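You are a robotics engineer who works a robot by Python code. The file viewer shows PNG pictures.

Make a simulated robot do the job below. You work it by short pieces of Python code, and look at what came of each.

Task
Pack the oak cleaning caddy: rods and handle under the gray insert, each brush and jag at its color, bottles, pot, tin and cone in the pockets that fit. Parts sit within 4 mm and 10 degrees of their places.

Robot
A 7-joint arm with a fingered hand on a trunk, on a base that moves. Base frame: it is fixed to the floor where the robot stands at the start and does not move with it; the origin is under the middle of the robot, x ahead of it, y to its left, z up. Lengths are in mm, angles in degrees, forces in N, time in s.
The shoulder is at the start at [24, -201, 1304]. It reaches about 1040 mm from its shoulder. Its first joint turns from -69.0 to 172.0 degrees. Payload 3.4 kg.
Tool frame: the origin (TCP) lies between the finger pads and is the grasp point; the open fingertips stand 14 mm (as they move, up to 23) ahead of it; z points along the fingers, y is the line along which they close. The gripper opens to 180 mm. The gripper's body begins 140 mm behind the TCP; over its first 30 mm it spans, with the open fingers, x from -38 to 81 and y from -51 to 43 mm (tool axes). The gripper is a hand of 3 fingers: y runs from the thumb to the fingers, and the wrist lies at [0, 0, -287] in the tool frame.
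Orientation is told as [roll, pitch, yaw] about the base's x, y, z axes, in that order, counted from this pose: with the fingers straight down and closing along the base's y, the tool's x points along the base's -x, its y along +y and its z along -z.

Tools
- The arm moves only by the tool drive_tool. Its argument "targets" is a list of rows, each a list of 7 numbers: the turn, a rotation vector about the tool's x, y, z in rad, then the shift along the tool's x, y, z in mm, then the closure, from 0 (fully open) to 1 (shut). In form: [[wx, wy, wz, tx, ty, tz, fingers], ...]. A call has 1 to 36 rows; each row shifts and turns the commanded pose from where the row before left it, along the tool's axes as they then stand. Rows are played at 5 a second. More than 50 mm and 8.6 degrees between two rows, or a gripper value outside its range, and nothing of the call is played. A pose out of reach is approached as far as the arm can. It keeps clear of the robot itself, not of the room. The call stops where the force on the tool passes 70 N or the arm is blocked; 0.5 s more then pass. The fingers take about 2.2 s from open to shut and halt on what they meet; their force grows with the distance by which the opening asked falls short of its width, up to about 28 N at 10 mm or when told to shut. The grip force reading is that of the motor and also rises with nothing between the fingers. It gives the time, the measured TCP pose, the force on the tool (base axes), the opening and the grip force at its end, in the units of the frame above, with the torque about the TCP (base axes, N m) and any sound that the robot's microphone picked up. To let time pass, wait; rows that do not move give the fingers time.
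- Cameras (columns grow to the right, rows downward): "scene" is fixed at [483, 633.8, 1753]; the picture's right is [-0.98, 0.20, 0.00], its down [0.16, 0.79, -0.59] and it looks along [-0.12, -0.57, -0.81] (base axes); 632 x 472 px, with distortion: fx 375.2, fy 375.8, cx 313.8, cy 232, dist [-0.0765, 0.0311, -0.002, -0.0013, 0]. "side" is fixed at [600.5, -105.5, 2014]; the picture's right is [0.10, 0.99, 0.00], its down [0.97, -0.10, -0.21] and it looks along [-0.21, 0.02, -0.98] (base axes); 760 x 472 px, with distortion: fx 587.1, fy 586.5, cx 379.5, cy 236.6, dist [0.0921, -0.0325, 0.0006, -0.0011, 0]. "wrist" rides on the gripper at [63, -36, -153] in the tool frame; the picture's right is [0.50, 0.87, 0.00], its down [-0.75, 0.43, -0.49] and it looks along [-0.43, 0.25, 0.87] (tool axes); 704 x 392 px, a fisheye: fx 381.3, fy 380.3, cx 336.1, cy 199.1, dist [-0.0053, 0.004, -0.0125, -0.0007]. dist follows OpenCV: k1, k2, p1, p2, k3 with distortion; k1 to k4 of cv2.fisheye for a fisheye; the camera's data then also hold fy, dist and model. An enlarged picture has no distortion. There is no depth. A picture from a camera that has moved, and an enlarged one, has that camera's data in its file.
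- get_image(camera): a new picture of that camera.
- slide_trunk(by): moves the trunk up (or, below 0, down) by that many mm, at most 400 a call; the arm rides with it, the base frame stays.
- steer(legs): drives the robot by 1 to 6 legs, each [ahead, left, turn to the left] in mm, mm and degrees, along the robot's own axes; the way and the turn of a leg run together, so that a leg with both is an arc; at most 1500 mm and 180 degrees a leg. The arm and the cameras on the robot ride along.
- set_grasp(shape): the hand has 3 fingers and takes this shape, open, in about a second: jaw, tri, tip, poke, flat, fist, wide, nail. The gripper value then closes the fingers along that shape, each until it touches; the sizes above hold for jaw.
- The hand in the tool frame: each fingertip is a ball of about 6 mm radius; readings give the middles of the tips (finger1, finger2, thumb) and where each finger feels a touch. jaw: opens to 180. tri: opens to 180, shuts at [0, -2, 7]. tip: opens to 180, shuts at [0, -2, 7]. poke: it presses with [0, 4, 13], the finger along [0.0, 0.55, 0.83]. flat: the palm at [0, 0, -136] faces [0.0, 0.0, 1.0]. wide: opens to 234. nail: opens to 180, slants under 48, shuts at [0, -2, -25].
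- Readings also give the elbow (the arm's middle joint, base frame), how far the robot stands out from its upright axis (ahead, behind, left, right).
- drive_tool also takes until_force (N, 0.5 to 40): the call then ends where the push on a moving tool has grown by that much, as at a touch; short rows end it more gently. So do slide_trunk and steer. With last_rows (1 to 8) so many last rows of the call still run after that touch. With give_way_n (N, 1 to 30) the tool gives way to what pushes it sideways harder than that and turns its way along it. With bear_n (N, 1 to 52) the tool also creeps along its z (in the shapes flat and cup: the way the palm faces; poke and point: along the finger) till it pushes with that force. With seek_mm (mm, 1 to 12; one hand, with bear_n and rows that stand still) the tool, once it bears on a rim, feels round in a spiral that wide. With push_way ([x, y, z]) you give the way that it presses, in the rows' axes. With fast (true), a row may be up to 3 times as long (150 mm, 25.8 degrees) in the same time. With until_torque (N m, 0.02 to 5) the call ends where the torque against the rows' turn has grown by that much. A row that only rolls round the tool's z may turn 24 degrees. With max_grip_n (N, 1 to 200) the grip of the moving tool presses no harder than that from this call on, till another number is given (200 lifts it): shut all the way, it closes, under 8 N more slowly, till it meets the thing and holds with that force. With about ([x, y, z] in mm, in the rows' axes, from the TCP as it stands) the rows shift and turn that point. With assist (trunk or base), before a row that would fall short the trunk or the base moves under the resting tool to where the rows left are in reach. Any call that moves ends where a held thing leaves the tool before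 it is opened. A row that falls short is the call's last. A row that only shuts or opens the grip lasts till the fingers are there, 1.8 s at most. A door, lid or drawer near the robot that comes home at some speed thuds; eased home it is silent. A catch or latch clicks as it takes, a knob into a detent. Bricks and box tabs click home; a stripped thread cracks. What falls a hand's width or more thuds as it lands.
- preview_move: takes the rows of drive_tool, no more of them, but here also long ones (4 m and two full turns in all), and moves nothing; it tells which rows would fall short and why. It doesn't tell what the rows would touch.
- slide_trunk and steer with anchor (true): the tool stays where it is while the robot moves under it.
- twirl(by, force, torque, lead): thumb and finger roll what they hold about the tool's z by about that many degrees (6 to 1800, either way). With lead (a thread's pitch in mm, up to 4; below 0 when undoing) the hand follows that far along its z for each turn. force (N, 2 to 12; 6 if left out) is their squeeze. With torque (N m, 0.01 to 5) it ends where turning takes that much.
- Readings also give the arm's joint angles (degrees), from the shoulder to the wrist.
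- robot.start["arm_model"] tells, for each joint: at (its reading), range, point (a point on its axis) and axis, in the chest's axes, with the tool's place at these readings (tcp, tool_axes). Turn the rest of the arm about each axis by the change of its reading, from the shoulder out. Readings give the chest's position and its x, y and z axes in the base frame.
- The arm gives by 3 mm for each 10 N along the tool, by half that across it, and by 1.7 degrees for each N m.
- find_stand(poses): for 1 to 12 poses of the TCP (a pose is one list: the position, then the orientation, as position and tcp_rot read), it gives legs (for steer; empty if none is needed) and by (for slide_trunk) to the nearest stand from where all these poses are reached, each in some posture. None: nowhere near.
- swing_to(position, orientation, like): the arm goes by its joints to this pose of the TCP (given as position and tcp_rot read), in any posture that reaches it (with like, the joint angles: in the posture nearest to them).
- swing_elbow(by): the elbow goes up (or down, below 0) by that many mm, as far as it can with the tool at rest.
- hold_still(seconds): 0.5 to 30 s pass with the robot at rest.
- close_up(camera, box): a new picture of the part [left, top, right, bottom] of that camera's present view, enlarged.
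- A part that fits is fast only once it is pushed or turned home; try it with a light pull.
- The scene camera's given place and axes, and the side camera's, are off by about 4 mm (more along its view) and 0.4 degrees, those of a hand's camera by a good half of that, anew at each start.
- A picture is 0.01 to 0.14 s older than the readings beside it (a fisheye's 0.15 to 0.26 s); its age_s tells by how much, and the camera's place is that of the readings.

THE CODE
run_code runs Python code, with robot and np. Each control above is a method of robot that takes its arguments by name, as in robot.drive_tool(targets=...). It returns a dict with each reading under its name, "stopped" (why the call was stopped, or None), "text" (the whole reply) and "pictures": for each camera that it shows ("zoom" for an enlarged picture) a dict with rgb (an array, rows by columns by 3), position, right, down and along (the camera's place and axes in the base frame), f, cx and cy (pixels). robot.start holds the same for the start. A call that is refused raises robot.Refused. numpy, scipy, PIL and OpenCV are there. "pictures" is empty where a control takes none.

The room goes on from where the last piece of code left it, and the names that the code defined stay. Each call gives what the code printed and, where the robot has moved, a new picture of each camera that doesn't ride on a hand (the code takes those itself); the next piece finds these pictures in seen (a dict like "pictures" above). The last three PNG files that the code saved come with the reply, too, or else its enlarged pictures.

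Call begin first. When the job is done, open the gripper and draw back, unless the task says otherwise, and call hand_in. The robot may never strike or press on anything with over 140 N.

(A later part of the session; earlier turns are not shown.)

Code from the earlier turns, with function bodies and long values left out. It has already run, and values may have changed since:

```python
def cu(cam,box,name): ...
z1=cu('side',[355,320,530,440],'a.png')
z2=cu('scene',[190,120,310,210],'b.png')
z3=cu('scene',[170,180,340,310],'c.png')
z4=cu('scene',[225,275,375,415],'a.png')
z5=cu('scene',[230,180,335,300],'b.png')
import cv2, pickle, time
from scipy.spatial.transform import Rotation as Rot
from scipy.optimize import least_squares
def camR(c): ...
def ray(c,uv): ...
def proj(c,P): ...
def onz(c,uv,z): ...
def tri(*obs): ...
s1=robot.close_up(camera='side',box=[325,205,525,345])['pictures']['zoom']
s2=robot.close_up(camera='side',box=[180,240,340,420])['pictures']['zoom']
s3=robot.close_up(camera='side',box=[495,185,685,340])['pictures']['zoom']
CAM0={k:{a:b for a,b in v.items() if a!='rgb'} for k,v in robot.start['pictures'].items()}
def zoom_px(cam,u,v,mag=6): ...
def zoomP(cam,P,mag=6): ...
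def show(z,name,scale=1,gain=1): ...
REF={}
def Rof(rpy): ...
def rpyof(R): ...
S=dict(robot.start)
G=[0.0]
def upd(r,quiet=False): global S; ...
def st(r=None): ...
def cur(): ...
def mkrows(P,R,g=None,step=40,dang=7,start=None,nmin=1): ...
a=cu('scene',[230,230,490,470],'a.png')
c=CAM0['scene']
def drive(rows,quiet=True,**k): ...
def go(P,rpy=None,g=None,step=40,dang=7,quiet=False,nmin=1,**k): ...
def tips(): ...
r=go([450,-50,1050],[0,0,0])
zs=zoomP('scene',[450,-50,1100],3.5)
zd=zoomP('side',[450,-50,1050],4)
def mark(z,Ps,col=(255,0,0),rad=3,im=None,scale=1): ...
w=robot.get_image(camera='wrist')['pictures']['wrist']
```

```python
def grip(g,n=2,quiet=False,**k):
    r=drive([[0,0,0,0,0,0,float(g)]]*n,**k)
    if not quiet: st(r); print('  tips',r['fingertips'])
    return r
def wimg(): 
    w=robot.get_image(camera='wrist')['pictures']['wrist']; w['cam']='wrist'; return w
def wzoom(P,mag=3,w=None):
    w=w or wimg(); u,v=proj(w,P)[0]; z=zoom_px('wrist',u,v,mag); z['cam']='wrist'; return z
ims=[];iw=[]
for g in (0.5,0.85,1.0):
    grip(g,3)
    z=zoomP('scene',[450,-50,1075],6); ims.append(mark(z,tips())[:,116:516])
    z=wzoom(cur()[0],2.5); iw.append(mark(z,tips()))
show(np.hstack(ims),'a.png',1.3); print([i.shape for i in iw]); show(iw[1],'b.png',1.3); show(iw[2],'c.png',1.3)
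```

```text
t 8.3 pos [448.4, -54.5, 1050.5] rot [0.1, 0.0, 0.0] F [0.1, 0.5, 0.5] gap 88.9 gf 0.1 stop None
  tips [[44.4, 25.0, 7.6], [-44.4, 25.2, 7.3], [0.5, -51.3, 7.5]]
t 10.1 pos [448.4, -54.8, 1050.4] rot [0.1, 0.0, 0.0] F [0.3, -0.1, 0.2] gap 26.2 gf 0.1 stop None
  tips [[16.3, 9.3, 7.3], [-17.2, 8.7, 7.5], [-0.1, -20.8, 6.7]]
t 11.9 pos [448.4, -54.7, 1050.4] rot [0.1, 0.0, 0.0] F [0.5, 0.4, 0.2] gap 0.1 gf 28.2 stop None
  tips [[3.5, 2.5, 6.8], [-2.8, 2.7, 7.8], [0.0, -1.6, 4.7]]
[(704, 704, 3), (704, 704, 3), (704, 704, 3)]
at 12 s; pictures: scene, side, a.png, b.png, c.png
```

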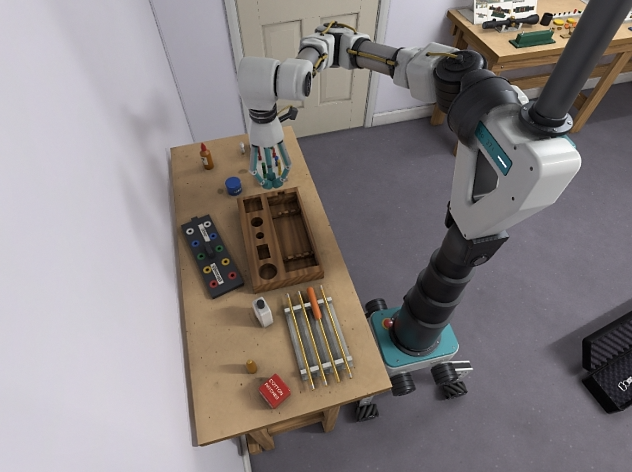

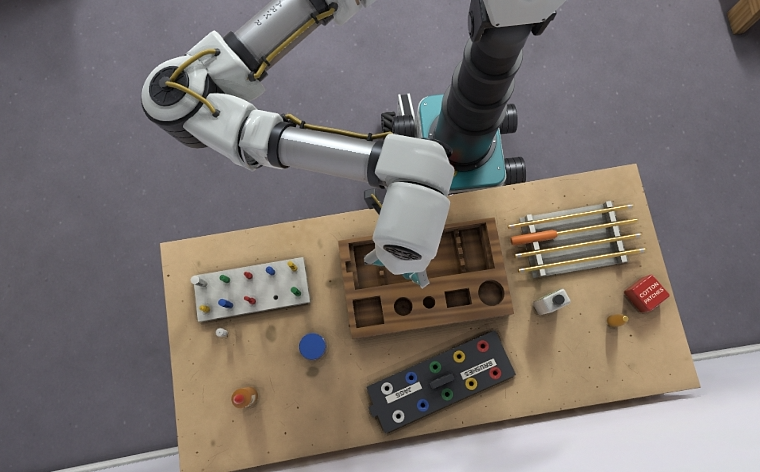

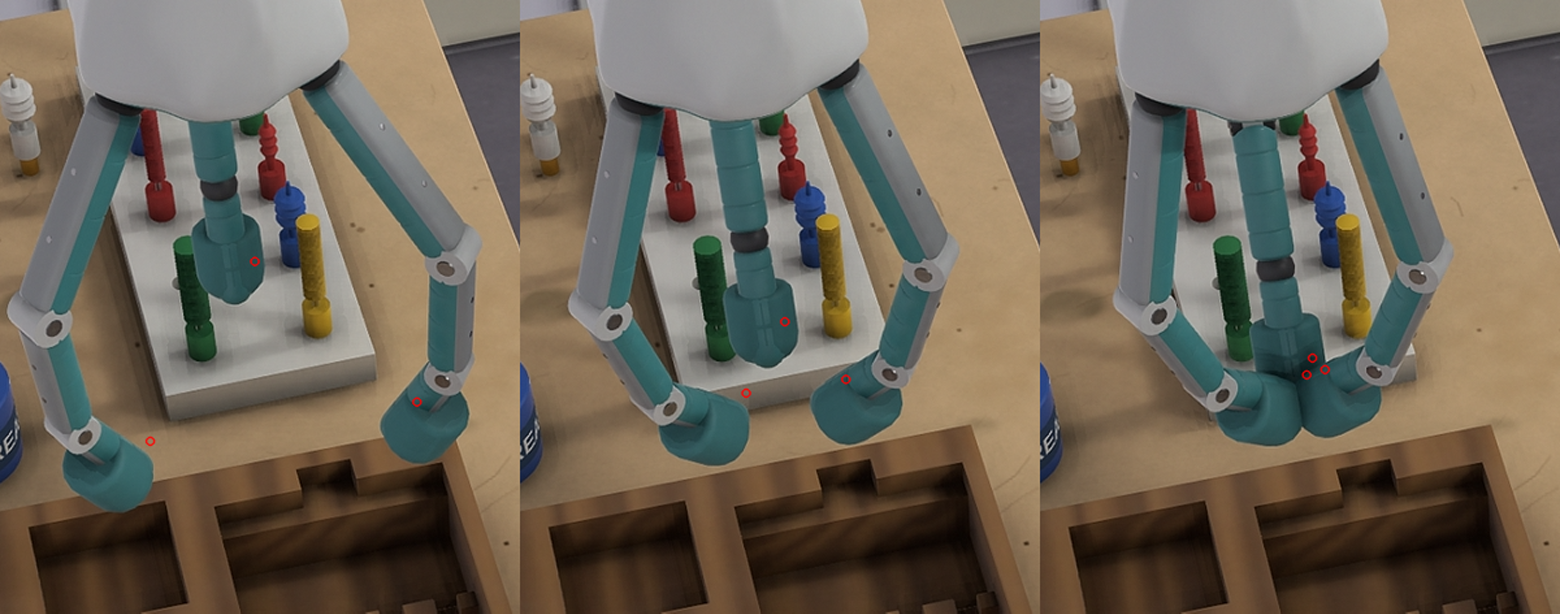

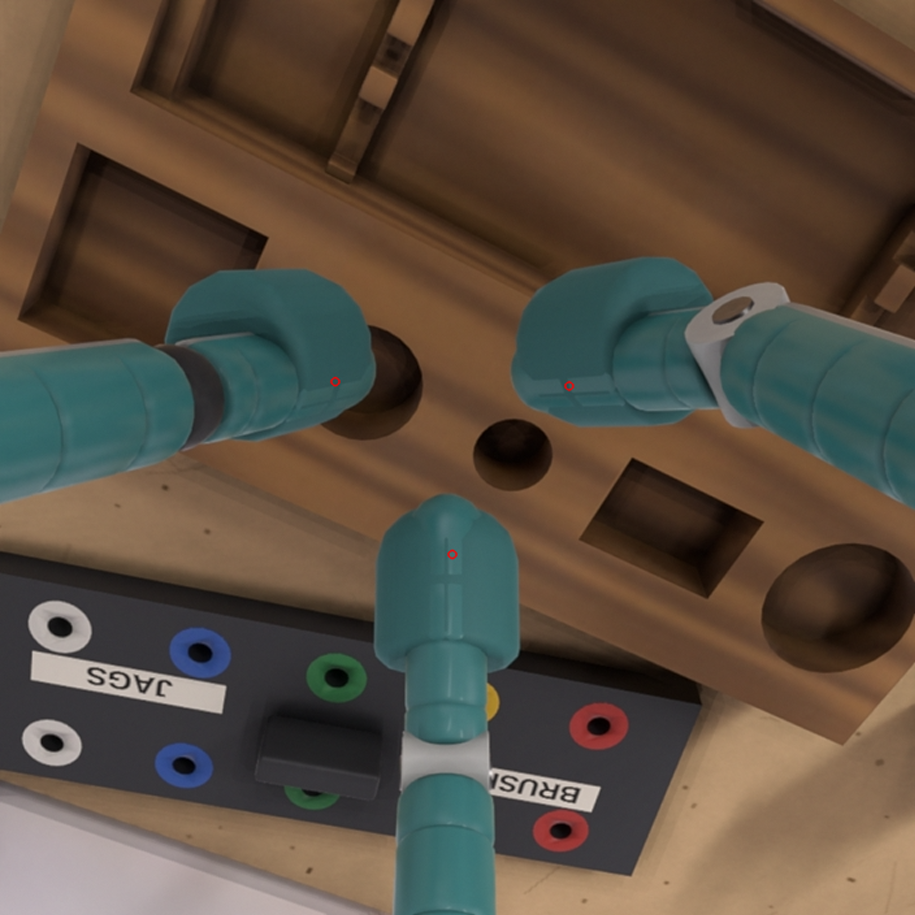

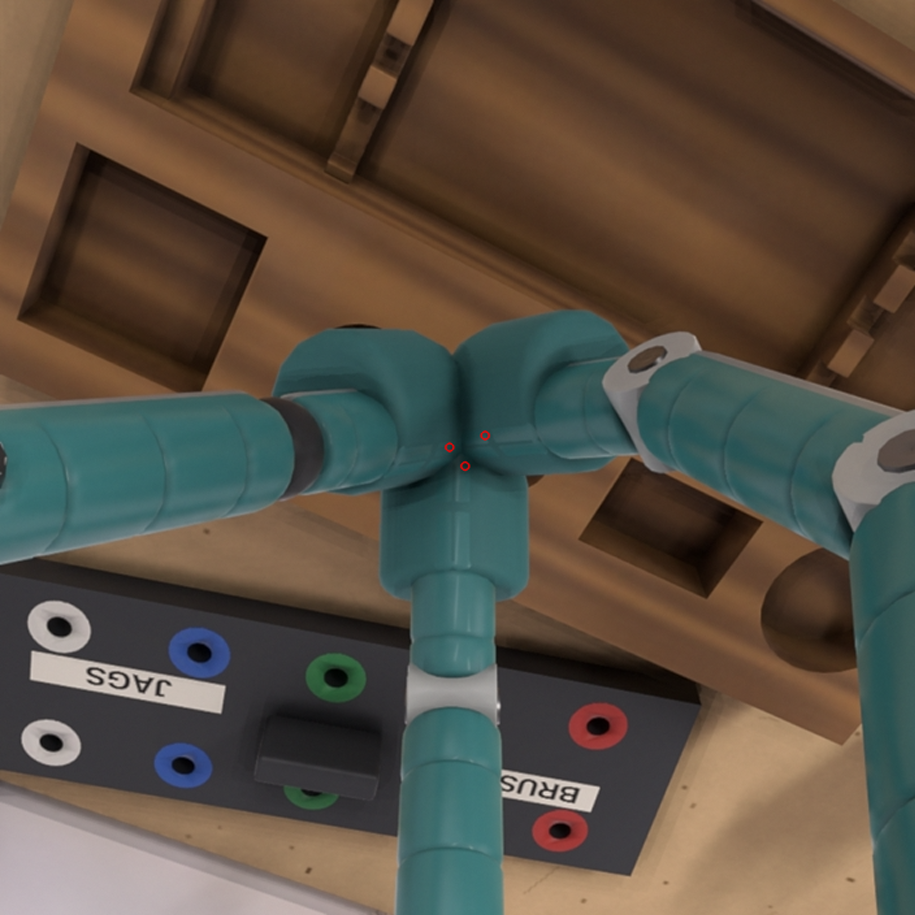

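```python
grip(0.0,3)
def ortho(c,C,half,ppm=4,ang=0,ret_mask=False):
    # top view on plane z=C[2]; image right=+v axis(y), down=+u axis(x), turned by ang
    hx,hy=(half,half) if np.isscalar(half) else half
    a=np.radians(ang); eu=np.array([np.cos(a),np.sin(a),0]); ev=np.array([-np.sin(a),np.cos(a),0])
    us=np.arange(-int(hx*ppm),int(hx*ppm)+1)/ppm; vs=np.arange(-int(hy*ppm),int(hy*ppm)+1)/ppm
    U,V=np.meshgrid(us,vs,indexing='ij'); P=np.array(C,float)+U[...,None]*eu+V[...,None]*ev
    uv=proj(c,P.reshape(-1,3)).reshape(*U.shape,2).astype(np.float32)
    im=cv2.remap(c['rgb'],uv[...,0],uv[...,1],cv2.INTER_CUBIC)
    if ret_mask:
        H,W=c['rgb'].shape[:2]; front=((P-c['position'])@np.array(c['along']))>0
        return im,(uv[...,0]>0)&(uv[...,0]<W-1)&(uv[...,1]>0)&(uv[...,1]<H-1)&front
    return im
def mosaic(cs,C,half,ppm):
    out=None
    for c in cs:
        im,m=ortho(c,C,half,ppm,ret_mask=True)
        if out is None: out=np.zeros_like(im)
        out[m]=im[m]
    return out
sides=[s1,s2,s3,z1]+[v for k,v in REF.items() if k[1]=='side']
M=mosaic([robot.start['pictures']['side']]+sides,(510,0,838),(260,520),1.5)
im=M.copy()
for y in range(-500,501,100): cv2.putText(im,str(y),(int((y+520)*1.5)-10,12),0,0.45,(255,255,0)); cv2.line(im,(int((y+520)*1.5),14),(int((y+520)*1.5),24),(255,255,0))
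for x in range(300,751,100): cv2.putText(im,str(x),(0,int((x-250)*1.5)+4),0,0.45,(255,255,0))
show(im,'a.png')
```

```text
t 13.3 pos [448.4, -54.7, 1050.4] rot [0.1, 0.0, 0.0] F [0.3, 0.8, 0.0] gap 179.6 gf 0.0 stop None
  tips [[83.2, 47.7, 7.0], [-82.6, 47.9, 8.0], [0.1, -95.8, 6.8]]
at 13 s; pictures: scene, side, a.png
```

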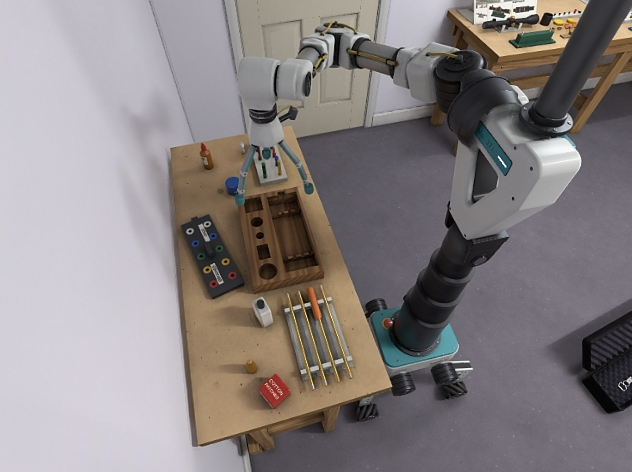

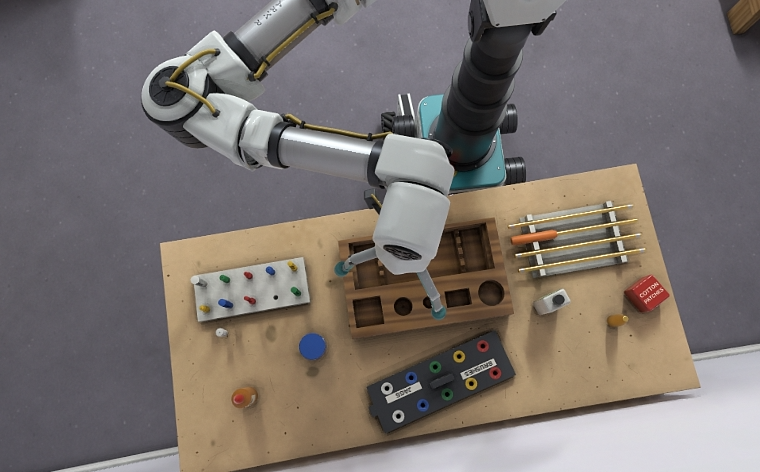

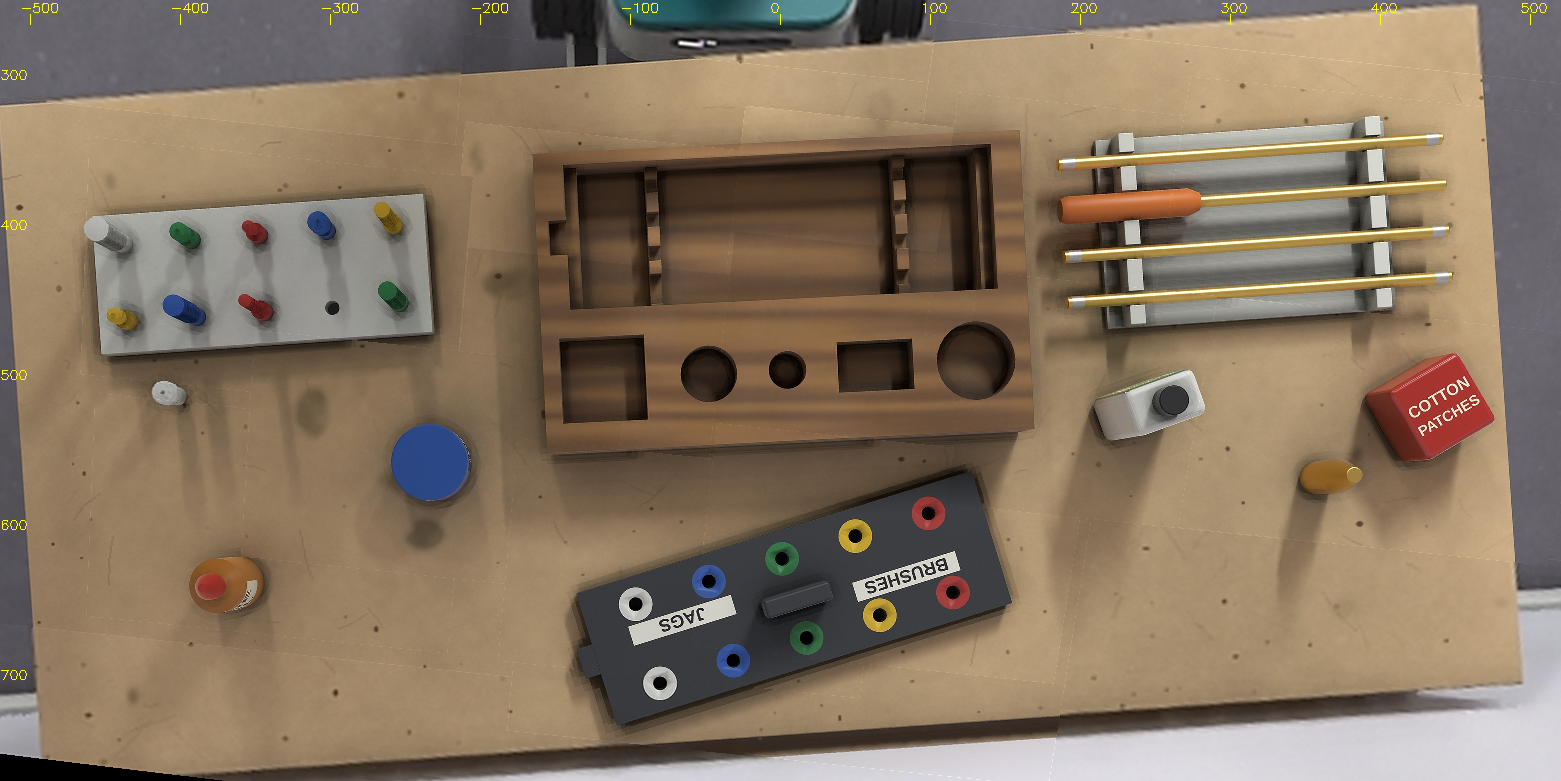

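```python
def wz_box(u,v,h):
    z=robot.close_up(camera='wrist',box=[float(max(u-h,0)),float(max(v-h,0)),float(min(u+h,704)),float(min(v+h,392))])['pictures']['zoom']; z['cam']='wrist'; return z
VIEWS=[]
def survey(tag=None):
    robot.hold_still(seconds=0.6)
    r=upd(robot.hold_still(seconds=0.5),True)
    w=wimg(); zs=[wz_box(u,v,110) for u in (130,340,560) for v in (110,282)]
    V=dict(pos=np.array(S['position']),rpy=np.array(S['tcp_rot']),w=w,zs=zs,tag=tag,j=S['joint angles']); VIEWS.append(V); return V
V=survey()
print([(z['f'],z['cx'],z['cy'],z['rgb'].shape) for z in V['zs']])
p,R=cur(); w=V['w']; print(R.T@(w['position']-p), (camR(w)@R).round(4).tolist())
for P,rpy in [((480,0,1010),(0,0,0)),((480,0,1010),(0,0,90)),((520,30,1010),(0,0,-90))]:
    print(robot.preview_move(targets=mkrows(P,Rof(rpy)))['text'].split('\n')[0])
    if abs(rpy[2]-S['tcp_rot'][2])>170: go(P,(0,0,0))
    go(P,rpy); V=survey(); print(S['position'],S['joint angles'],S['elbow'])
show(V['w'],'a.png',1.5)
```

```text
[(674.8, 877.8, 604.4, (704, 704, 3)), (685.1, 880.8, 114.9, (704, 704, 3)), (1069.1, 338.5, 641.8, (704, 704, 3)), (1075.6, 338.7, 81.3, (704, 704, 3)), (612.6, -189.0, 595.3, (704, 704, 3)), (623.0, -192.5, 123.2, (704, 704, 3))]
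[  62.9  -35.7 -151.2] [[0.5015, 0.8652, -0.0], [-0.7539, 0.437, -0.4907], [-0.4245, 0.2461, 0.8714]]
every row is in reach
t 15.6 pos [480.9, 0.4, 1009.0] rot [0.0, 0.1, -0.1] F [0.8, 0.7, -1.2] gap 179.6 gf 0.0 stop None
[479.2, 0.3, 1009.2] [67.5, 52.0, -64.0, 126.3, 82.7, -104.3, -19.8] [270.1, -285.5, 1216.0]
every row is in reach
t 19.8 pos [481.6, 0.4, 1012.7] rot [-0.2, -0.2, 89.7] F [-0.5, 0.1, -0.3] gap 179.6 gf 0.0 stop None
[481.7, 0.5, 1012.6] [70.3, 52.7, -66.5, 126.3, 83.8, -102.7, -109.3] [265.6, -289.3, 1226.4]
every row is in reach
t 23.9 pos [521.1, 30.4, 1009.0] rot [-0.1, 0.2, 0.2] F [-0.2, 0.1, 0.9] gap 179.6 gf 0.0 stop None
t 27.0 pos [517.8, 29.6, 1011.4] rot [0.2, 0.0, -89.8] F [-0.3, 0.0, -0.8] gap 179.6 gf 0.1 stop None
[517.6, 29.6, 1011.4] [74.1, 46.5, -70.8, 119.0, 82.9, -101.8, 69.6] [300.6, -262.5, 1230.4]
at 28 s; pictures: scene, side, a.png
```

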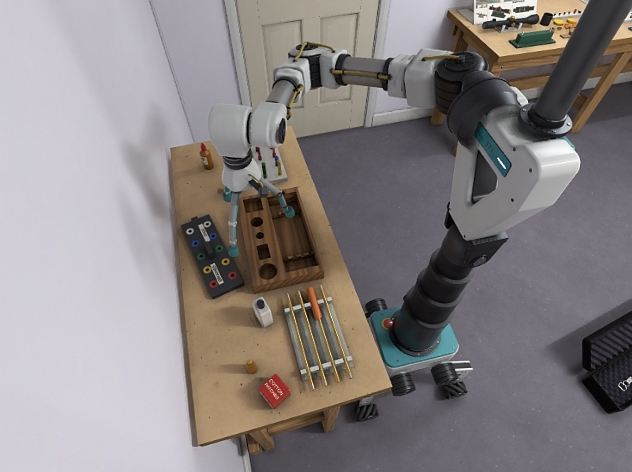

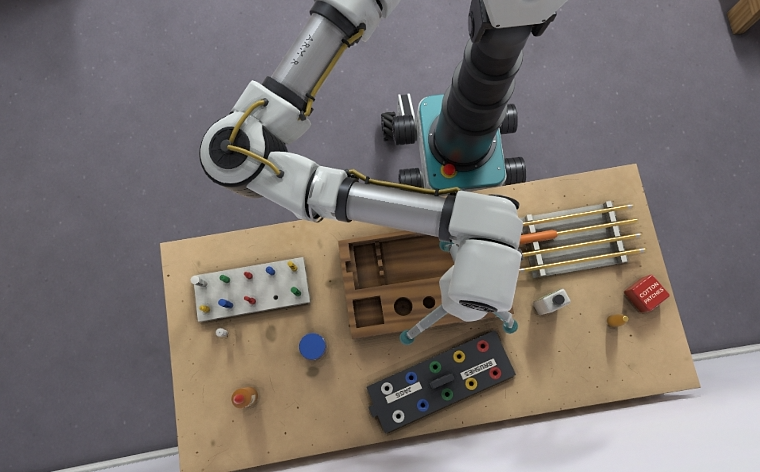

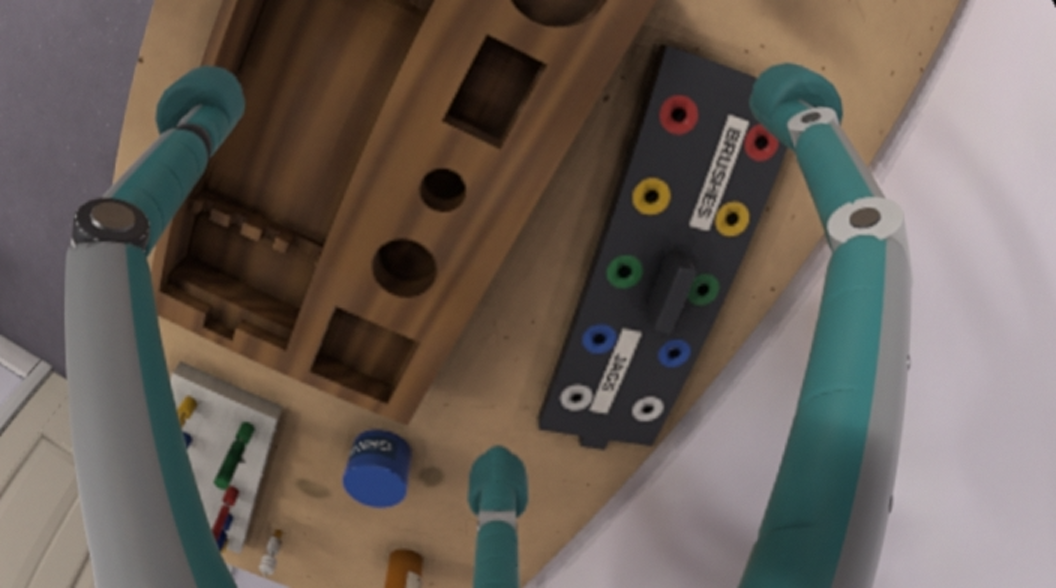

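```python
def pv(P,rpy):
    t=robot.preview_move(targets=mkrows(P,Rof(rpy),step=50,dang=8.5)[:36])['text']; ok=t.startswith('every row'); 
    if not ok: print(P,rpy,t)
    return ok
for P,rpy in [((580,60,1020),(0,0,-170)),((500,300,1020),(0,0,-90)),((450,300,1020),(0,0,0)),((480,250,1020),(0,0,90)),((560,-60,1020),(0,0,60)),((500,-300,1030),(0,0,90)),((450,-330,1030),(0,0,0)),((500,-280,1030),(0,0,-90))]:
    if pv(P,rpy):
        go(P,rpy); V=survey(); print('  ',S['position'],S['joint angles'],S['elbow'])
for V in VIEWS:
    R=Rof(V['rpy']); print((R.T@(V['w']['position']-V['pos'])).round(2).tolist(), np.degrees(Rot.from_matrix(camR(V['w'])@R@(camR(VIEWS[0]['w'])@Rof(VIEWS[0]['rpy'])).T).as_rotvec()).round(2).tolist())
```

```text
t 31.1 pos [581.5, 59.3, 1019.3] rot [0.0, 0.2, -170.0] F [-0.2, -0.4, -1.4] gap 179.6 gf 0.0 stop None
   [581.8, 59.4, 1019.2] [78.1, 37.6, -72.6, 105.4, 82.3, -101.9, 145.3] [340.6, -209.6, 1239.9]
t 35.1 pos [500.3, 302.0, 1020.1] rot [0.0, -0.1, -90.1] F [-0.7, 0.5, 0.8] gap 179.6 gf 0.1 stop None
   [500.6, 302.0, 1019.9] [83.2, 11.8, -81.4, 103.9, 84.4, -98.7, 91.3] [403.2, -50.1, 1260.0]
t 39.2 pos [449.1, 299.4, 1020.6] rot [0.2, 0.1, -0.1] F [-0.2, -0.5, 0.8] gap 179.6 gf 0.1 stop None
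   [449.0, 299.5, 1020.6] [84.6, 14.0, -83.5, 113.4, 86.5, -96.9, 9.0] [399.3, -65.3, 1268.3]
t 43.4 pos [479.4, 249.3, 1020.2] rot [-0.3, 0.3, 90.1] F [-0.4, 0.2, 0.7] gap 179.6 gf 0.0 stop None
   [479.4, 249.2, 1020.1] [85.7, 20.4, -84.4, 113.6, 86.8, -95.8, -87.2] [393.6, -104.2, 1277.4]
t 46.7 pos [559.6, -60.7, 1019.0] rot [0.1, -0.3, 60.5] F [-0.1, 0.5, -0.2] gap 179.6 gf 0.1 stop None
   [559.9, -60.5, 1019.3] [84.4, 53.6, -81.1, 109.7, 87.5, -95.0, -94.7] [277.2, -292.9, 1281.7]
t 49.7 pos [499.2, -298.6, 1028.4] rot [0.3, 0.0, 89.6] F [-0.3, -0.2, -0.7] gap 179.6 gf 0.0 stop None
   [499.3, -298.1, 1028.4] [81.4, 77.0, -77.1, 105.2, 88.7, -94.6, -151.6] [140.5, -369.6, 1295.7]
t 53.8 pos [452.4, -332.4, 1032.2] rot [0.3, -0.1, 0.6] F [0.6, 0.4, -0.3] gap 179.6 gf 0.0 stop None
   [452.3, -332.6, 1032.2] [77.2, 85.3, -73.0, 109.9, 90.1, -93.6, -66.2] [83.9, -379.8, 1302.1]
t 58.1 pos [499.6, -278.6, 1028.7] rot [0.1, -0.3, -90.5] F [1.1, -0.5, 0.8] gap 179.6 gf 0.1 stop None
   [499.4, -278.7, 1028.9] [79.8, 76.7, -74.9, 108.1, 88.4, -95.3, 31.5] [143.8, -368.0, 1290.3]
[62.9, -35.74, -151.16] [0.0, 0.0, 0.0]
[62.9, -35.33, -153.86] [-0.01, 0.06, -0.19]
[62.21, -36.71, -153.55] [0.09, 0.02, -0.0]
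[62.62, -35.15, -151.62] [0.21, 0.13, -0.06]
[60.89, -37.19, -153.19] [0.13, -0.03, -0.18]
[64.1, -38.6, -155.04] [0.02, -0.01, -0.13]
[63.51, -36.27, -154.52] [0.11, 0.06, -0.09]
[62.0, -37.2, -153.18] [0.27, 0.08, -0.01]
[62.41, -37.26, -153.87] [0.09, 0.11, -0.13]
[63.04, -36.74, -154.38] [0.17, -0.04, -0.3]
[64.04, -34.92, -152.68] [0.04, 0.03, -0.19]
[64.44, -36.89, -153.5] [0.09, -0.02, -0.15]
at 59 s; pictures: scene, side, 197_zoom.png, 198_zoom.png, 199_zoom.png
```

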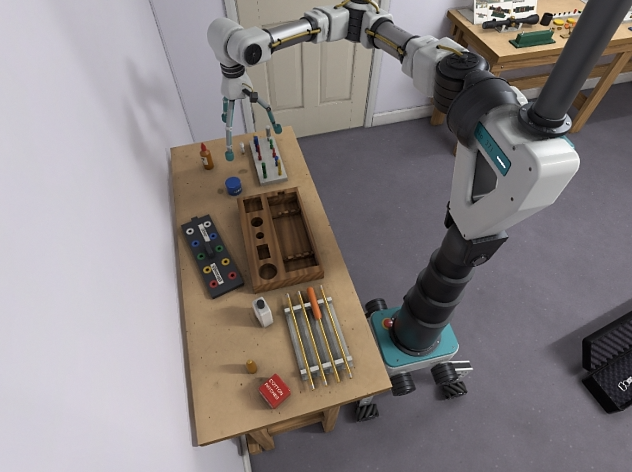

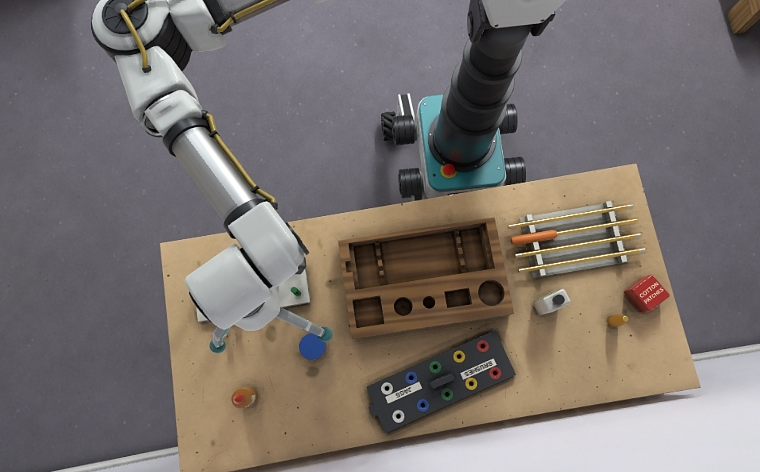

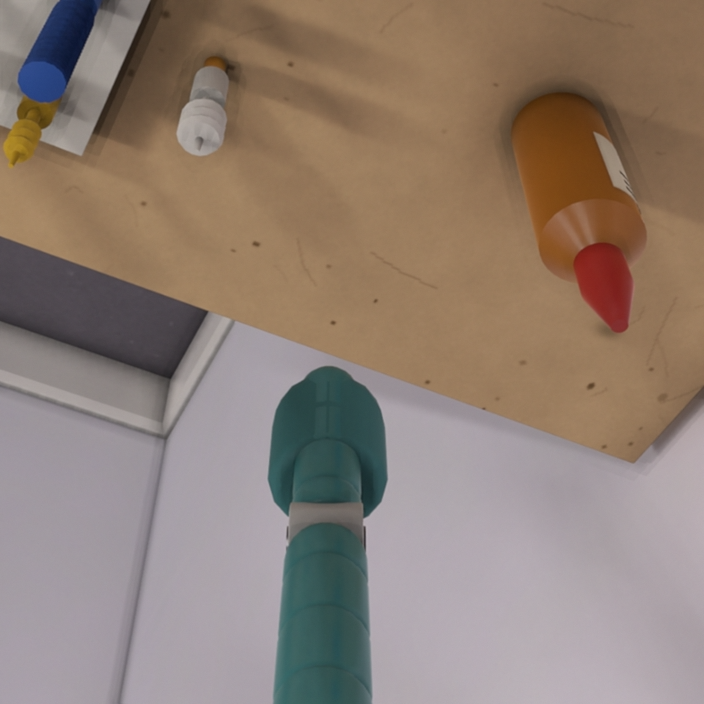

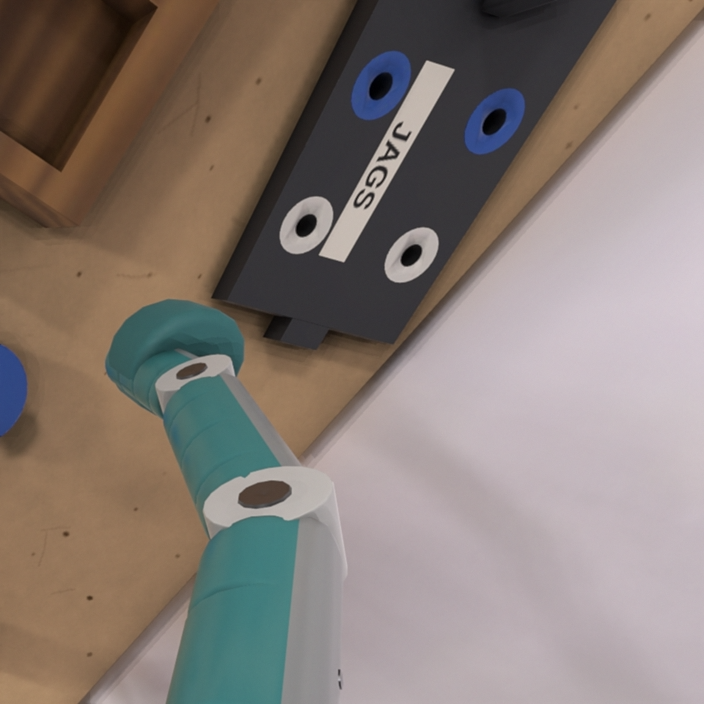

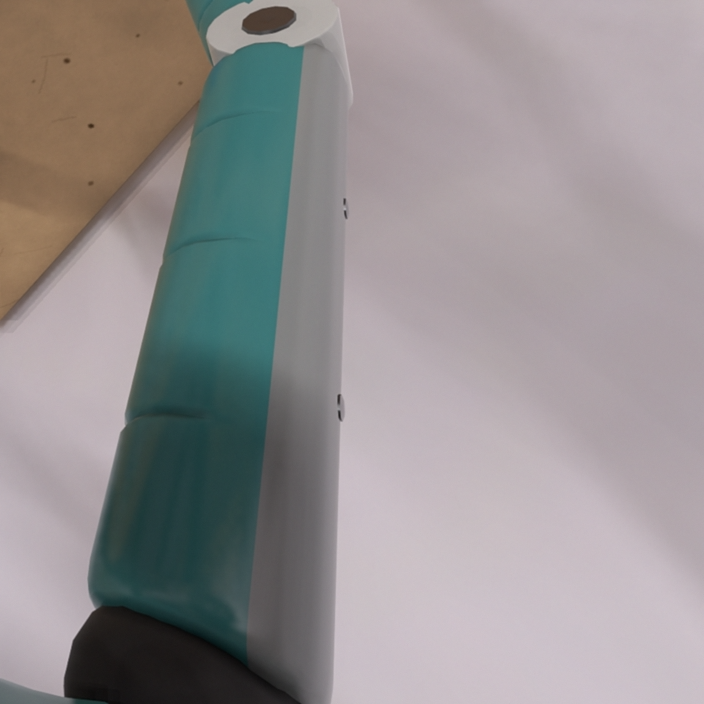

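```python
from scipy import ndimage as ndi
def dots(c,zt=838,ppm=3,thr=0.07):
    H,W=c['rgb'].shape[:2]
    pts=[]
    for u in np.linspace(0,W-1,7):
        for v in np.linspace(0,H-1,7):
            o,d=ray(c,(u,v))
            if d[2]<-0.3: pts.append(o+d*(zt-o[2])/d[2])
    if not pts: return []
    pts=np.array(pts); lo=np.maximum(pts[:,:2].min(0),[260,-530]); hi=np.minimum(pts[:,:2].max(0),[770,500])
    if (hi-lo).min()<20: return []
    C=np.r_[(lo+hi)/2,zt]; hx,hy=(hi-lo)/2
    im,m=ortho(c,C,(hx,hy),ppm,ret_mask=True); f=im.astype(np.float32)
    g=np.log(f.mean(2)+5); d=cv2.GaussianBlur(g,(0,0),3.0*ppm)-cv2.GaussianBlur(g,(0,0),0.7*ppm)
    mx=(d==ndi.maximum_filter(d,int(5*ppm)))&(d>thr)&ndi.binary_erosion(m,iterations=int(6*ppm))
    out=[];n=int(6*ppm); yy,xx=np.mgrid[-n:n+1,-n:n+1]; rr=np.hypot(xx,yy)/ppm; ring=(rr>3.6)&(rr<6); inn=rr<3.4
    for i,j in zip(*np.nonzero(mx)):
        if i<n or j<n or i+n>=g.shape[0] or j+n>=g.shape[1]: continue
        pa=g[i-n:i+n+1,j-n:j+n+1]; col=f[i-n:i+n+1,j-n:j+n+1][ring].mean(0)
        if not(col[0]>col[1]*1.08 and col[1]>col[2]*1.12 and col[0]<col[1]*1.42 and col[0]>105): continue
        A=np.c_[np.ones(ring.sum()),xx[ring],yy[ring]]; co=np.linalg.lstsq(A,pa[ring],rcond=None)[0]
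        res=(co[0]+co[1]*xx+co[2]*yy)-pa
        if res[ring].std()>0.022: continue
        wv=np.clip(res-0.35*res[inn].max(),0,None)*inn
        ci=i+(wv*yy).sum()/wv.sum(); cj=j+(wv*xx).sum()/wv.sum()
        P=C+np.array([(ci-int(hx*ppm))/ppm,(cj-int(hy*ppm))/ppm,0])
        out.append((P,proj(c,P)[0],d[i,j]))
    return out
groups={'side':sides,'scene':[z2,z3,z4,z5]+[v for k,v in REF.items() if k[1]=='scene']}
for i,V in enumerate(VIEWS): groups[i]=V['zs']
DET={}
for k,cs in groups.items():
    DET[k]=[(c,*d) for c in cs for d in dots(c,thr=0.06)]
    print(k,len(DET[k]),end='; ')
master=[]
for c,P,uv,s in DET['side']:
    if not any(np.linalg.norm(P-q)<2 for q in master): master.append(P)
master=np.array(master); print(len(master))
def vote(Ps,master,rad=20,tol=2.5):
    D=(master[None]-Ps[:,None]).reshape(-1,3)[:,:2]; D=D[np.linalg.norm(D,axis=1)<rad]
    if len(D)==0: return np.zeros(2),0
    cnt=(np.linalg.norm(D[:,None]-D[None],axis=2)<tol).sum(1); b=D[cnt.argmax()]
    return D[np.linalg.norm(D-b,axis=1)<tol].mean(0),cnt.max()
OFF={}
for k in DET:
    Ps=np.array([d[1] for d in DET[k]]); OFF[k],n=vote(Ps,master); print(k,OFF[k],n,len(Ps))
```

```text
side 111; scene 235; 0 60; 1 55; 2 25; 3 41; 4 41; 5 66; 6 59; 7 36; 8 44; 9 33; 10 65; 11 39; 63
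side [-0. -0.] 111 111
scene [-12.5  -0.4] 90 235
0 [-7.7  3.3] 22 60
1 [-7.   6.1] 10 55
2 [-8.3 -4.9] 9 25
3 [-5.6  6. ] 14 41
4 [0.5 5. ] 12 41
5 [-5.8 11.3] 11 66
6 [-12.5  10. ] 10 59
7 [-3.  -0.1] 13 36
8 [-9.3 -1.3] 13 44
9 [-6.1 -4.8] 14 33
10 [-5.9  0.2] 25 65
11 [-3.2  1.3] 18 39
at 59 s; pictures: none, as the robot has not moved
```

```python
def adj(c,x):  # x: world translation(3), world rotvec deg(3)
    Rr=Rot.from_rotvec(np.radians(x[3:])).as_matrix(); d=dict(c)
    M=camR(c)@Rr.T; d['right'],d['down'],d['along']=M; d['position']=np.array(c['position'],float)+x[:3]; return d
keys=list(DET.keys())
OB={}
for k in keys:
    o=np.array(groups[k][0]['position'],float); ds=np.array([ray(c,uv)[1] for c,P,uv,s in DET[k]])
    # merge duplicates
    Ps=np.array([d[1] for d in DET[k]]); used=np.zeros(len(Ps),bool); dd=[]
    for i in range(len(Ps)):
        if used[i]: continue
        m=(np.linalg.norm(Ps-Ps[i],axis=1)<1.5)&~used; used|=m; v=ds[m].mean(0); dd.append(v/np.linalg.norm(v))
    OB[k]=(o,np.array(dd))
def hit(k,x,zt,idx=None):
    o,d=OB[k]; d=d if idx is None else d[idx]
    d=Rot.from_rotvec(np.radians(x[3:])).apply(d); o=o+x[:3]; return o+d*((zt-o[2])/d[:,2])[:,None]
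X={k:np.r_[OFF[k],0,0,0,0] for k in keys}; zt=838.
pts=hit('side',X['side'],zt)
def match(P,pts,tol):
    D=np.linalg.norm(P[:,None,:2]-pts[None,:,:2],axis=2); j=D.argmin(1); ok=D.min(1)<tol; return np.nonzero(ok)[0],j[ok]
for rep in range(2):
  for k in ['scene']+list(range(12)):
    for tol in (4,4,3,2.5,2,1.5):
        i,j=match(hit(k,X[k],zt),pts,tol)
        X[k]=least_squares(lambda x:np.r_[((hit(k,x,zt,i)-pts[j])[:,:2]/0.4).ravel(),x[:3]/8,x[3:]/0.7],X[k],loss='soft_l1').x
    P=hit(k,X[k],zt); e=np.linalg.norm((P[i]-pts[j])[:,:2],axis=1)
    if rep: print(k,len(i),len(P),'rms %.2f'%np.sqrt((e**2).mean()),X[k].round(2).tolist())
    if rep==0 and k=='scene':
        far=np.linalg.norm(P[:,None]-pts[None],axis=2).min(1)>4; pts=np.vstack([pts,P[far]])
```

```text
scene 82 82 rms 0.18 [-2.26, 5.93, -3.89, -0.33, 0.18, -0.57]
0 34 45 rms 0.12 [-5.71, 3.29, -3.33, 0.02, -0.03, 0.11]
1 34 46 rms 0.11 [-4.98, 3.3, -5.17, -0.02, -0.06, 0.31]
2 19 20 rms 0.08 [-6.4, 0.16, -6.25, 0.05, 0.01, 0.15]
3 29 36 rms 0.11 [-2.57, 4.81, -4.99, -0.04, -0.01, 0.19]
4 28 31 rms 0.11 [-0.32, 1.86, -5.39, -0.06, 0.06, 0.18]
5 41 54 rms 0.13 [-2.06, 5.91, -7.18, -0.12, -0.01, 0.2]
6 24 36 rms 0.13 [-6.5, 6.92, -7.24, -0.02, 0.01, 0.15]
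7 21 28 rms 0.10 [-5.99, 2.47, -6.04, -0.14, 0.06, 0.14]
8 28 39 rms 0.09 [-5.83, 1.6, -5.84, 0.03, 0.0, 0.22]
9 25 25 rms 0.08 [-4.46, -2.3, -5.5, 0.05, -0.1, 0.3]
10 48 51 rms 0.13 [-4.87, 0.53, -4.06, -0.01, -0.15, 0.09]
11 29 30 rms 0.10 [-1.05, -0.71, -4.92, -0.12, 0.15, 0.13]
at 59 s; pictures: none, as the robot has not moved
```

```python
# tracks
allP=[];tr=[]
pts=[p for p in pts]
for k in keys:
    P=hit(k,X[k],zt)
    for i,p in enumerate(P):
        D=np.linalg.norm(np.array(pts)-p,axis=1); j=D.argmin()
        if D[j]<0.8: tr.append((k,i,j))
        elif D[j]>3: pts.append(p); tr.append((k,i,len(pts)-1))
pts=np.array(pts); cnt=np.bincount([t[2] for t in tr],minlength=len(pts)); tr=[t for t in tr if cnt[t[2]]>=2]
js=sorted({t[2] for t in tr}); rm={j:n for n,j in enumerate(js)}; pts0=pts[js]; tr=[(k,i,rm[j]) for k,i,j in tr]
TI={k:(np.array([t[1] for t in tr if t[0]==k]),np.array([t[2] for t in tr if t[0]==k])) for k in keys}
print(len(pts0),len(tr))
Rct=np.array([[0.5,0.866,0],[-0.7544,0.4356,-0.4912],[-0.4254,0.2456,0.8711]]); u_,_,v_=np.linalg.svd(Rct); Rct=u_@v_; pct=np.array([63,-36.,-153])
def toolpose_from_cam(c):
    R=camR(c).T@Rct; return np.array(c['position'])-R@pct,R
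def solve(mode,sp=0.7,sr=0.12):
    n=len(keys)
    def unpack(v): return v[:6*n].reshape(n,6),v[6*n:6*n+6],v[6*n+6],v[6*n+7:].reshape(-1,2)
    def wres(xs,m):
        out=[]
        for a,k in enumerate(keys):
            if isinstance(k,str): continue
            V=VIEWS[k]; c=adj(V['zs'][0],xs[a])
            Rm=Rct@Rot.from_rotvec(np.radians(m[3:])).as_matrix().T
            R=camR(c).T@Rm; p=c['position']-R@(pct+m[:3])
            if mode=='tcp': p0,Rr=V['pos'],Rof(V['rpy'])
            else: p0,Rr=toolpose_from_cam(V['zs'][0])
            out.append(np.r_[p-p0,np.degrees(Rot.from_matrix(R@Rr.T).as_rotvec())])
        return np.array(out)
    def f(v):
        xs,m,z,P=unpack(v); r=[]
        for a,k in enumerate(keys):
            i,j=TI[k]; r.append(((hit(k,xs[a],z,i)[:,:2]-P[j])/0.12).ravel())
            if isinstance(k,str): r.append(xs[a]/np.array([5,5,5,.5,.5,.5]))
        r.append((wres(xs,m)/np.array([sp]*3+[sr]*3)).ravel()); r.append(m/np.array([2.5]*3+[.3]*3))
        return np.concatenate(r)
    v0=np.r_[np.concatenate([X[k] for k in keys]),np.zeros(6),zt,pts0[:,:2].ravel()]
    s=least_squares(f,v0,loss='soft_l1',f_scale=2,x_scale='jac',max_nfev=30); xs,m,z,P=unpack(s.x); wr=wres(xs,m)
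    print(mode,'cost',s.cost,'mount',m.round(2).tolist(),'zt',z); print(' resid std',wr.std(0).round(2).tolist()); print(' side',xs[0].round(2).tolist(),'scene',xs[1].round(2).tolist())
    return xs,m,z,P,wr
A=solve('tcp'); B=solve('cam')
print(np.c_[A[4],B[4]].round(2).tolist())
```

```text
93 569
tcp cost 88.06590186627305 mount [0.84, 1.63, -1.15, -0.05, -0.1, -0.03] zt 847.6343280369691
 resid std [0.62, 0.46, 0.53, 0.06, 0.05, 0.06]
 side [0.7, -4.46, -2.25, 0.13, -0.1, -0.14] scene [3.09, -3.05, -2.91, -0.31, 0.16, -0.7]
cam cost 96.24187393512594 mount [1.0, 2.33, -1.03, 0.0, -0.05, -0.05] zt 847.8822814778033
 resid std [0.53, 0.69, 0.98, 0.05, 0.06, 0.06]
 side [0.42, -3.83, -1.87, 0.13, -0.1, -0.14] scene [2.73, -2.32, -2.54, -0.31, 0.16, -0.7]
[[-0.04, 0.39, -0.44, -0.03, 0.1, 0.05, -0.05, 0.13, 1.92, 0.05, 0.03, -0.07], [0.49, 0.22, 0.87, -0.04, 0.1, 0.05, 0.43, -0.3, 0.54, 0.0, -0.0, 0.13], [-0.33, -0.25, -0.46, 0.05, -0.05, 0.08, -0.66, -0.21, -0.6, 0.04, -0.01, -0.02], [0.94, -0.25, -0.87, -0.1, 0.01, 0.02, -0.83, 1.04, 0.76, 0.04, -0.03, 0.01], [-0.76, -0.12, 0.17, -0.12, -0.04, -0.03, 0.86, 0.64, 0.35, -0.03, -0.01, -0.01], [-1.03, 0.23, 0.2, 0.04, -0.03, 0.03, 0.49, -0.57, -1.34, -0.05, -0.03, 0.02], [-0.55, 0.17, -0.47, -0.04, 0.04, -0.02, -0.29, 0.48, -1.57, -0.02, 0.07, -0.03], [0.76, -0.21, -0.55, 0.07, 0.02, 0.03, 0.05, -0.88, -0.56, -0.12, 0.02, -0.04], [0.64, -0.06, 0.12, 0.01, -0.04, -0.01, -0.6, 0.5, -0.33, 0.02, 0.02, 0.05], [0.49, -0.5, 0.72, 0.01, 0.03, -0.01, 0.46, 0.28, -0.35, 0.02, -0.13, 0.11], [-0.51, 1.27, 0.48, 0.02, -0.03, -0.15, 0.52, 0.18, 1.26, 0.02, -0.1, -0.08], [-0.19, -0.48, 0.34, -0.02, 0.03, -0.06, -0.47, -1.53, 0.25, -0.05, 0.08, -0.06]]
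at 59 s; pictures: none, as the robot has not moved
```

```python
for P,rpy in [((520,-230,1050),(0,0,0)),((540,-230,1050),(0,25,0)),((500,-230,1050),(0,-12,0)),((500,-230,1050),(22,0,0)),((500,-230,1050),(-22,0,0))]:
    if pv(P,rpy):
        go(P,rpy); V=survey(); print('  ',S['position'],S['joint angles'],S['elbow'])
go((500,-230,1040),(0,0,0))
```

```text
t 62.3 pos [520.3, -229.8, 1050.4] rot [0.1, -0.1, -0.1] F [0.3, -0.3, -0.9] gap 179.6 gf 0.1 stop None
   [520.6, -229.8, 1050.1] [77.5, 70.9, -69.9, 108.5, 88.1, -98.6, -53.3] [177.6, -354.9, 1289.9]
t 64.9 pos [541.5, -229.6, 1049.4] rot [0.0, 25.1, -0.1] F [0.2, -0.5, -0.3] gap 179.6 gf 0.1 stop None
   [541.6, -229.1, 1049.3] [88.3, 50.3, -84.8, 74.1, 98.0, -115.7, -63.5] [292.3, -276.0, 1308.8]
t 67.9 pos [498.3, -231.6, 1048.5] rot [-0.1, -11.8, 0.3] F [-0.9, 0.4, -0.7] gap 179.6 gf 0.0 stop None
   [498.1, -230.2, 1049.3] [89.2, 82.8, -86.2, 123.1, 83.2, -83.3, -49.7] [102.8, -375.5, 1314.1]
t 70.3 pos [499.9, -230.8, 1051.7] rot [22.2, 0.0, 0.1] F [0.3, 0.0, 0.7] gap 179.6 gf 0.0 stop None
   [499.6, -230.9, 1051.9] [88.5, 78.6, -82.7, 99.8, 110.6, -87.1, -68.4] [130.3, -370.4, 1312.0]
t 73.4 pos [500.4, -229.8, 1049.0] rot [-22.0, -0.4, -0.2] F [0.0, 0.5, -0.3] gap 180.1 gf 0.1 stop None
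   [500.7, -230.8, 1048.8] [88.2, 66.6, -89.8, 119.4, 74.2, -106.2, -38.8] [204.4, -341.9, 1314.2]
t 75.9 pos [500.5, -229.3, 1042.7] rot [-0.1, 0.1, -0.1] F [0.2, 1.1, 0.0] gap 180.1 gf 0.1 stop None
at 76 s; pictures: scene, side, 253_zoom.png, 254_zoom.png, 255_zoom.png
```

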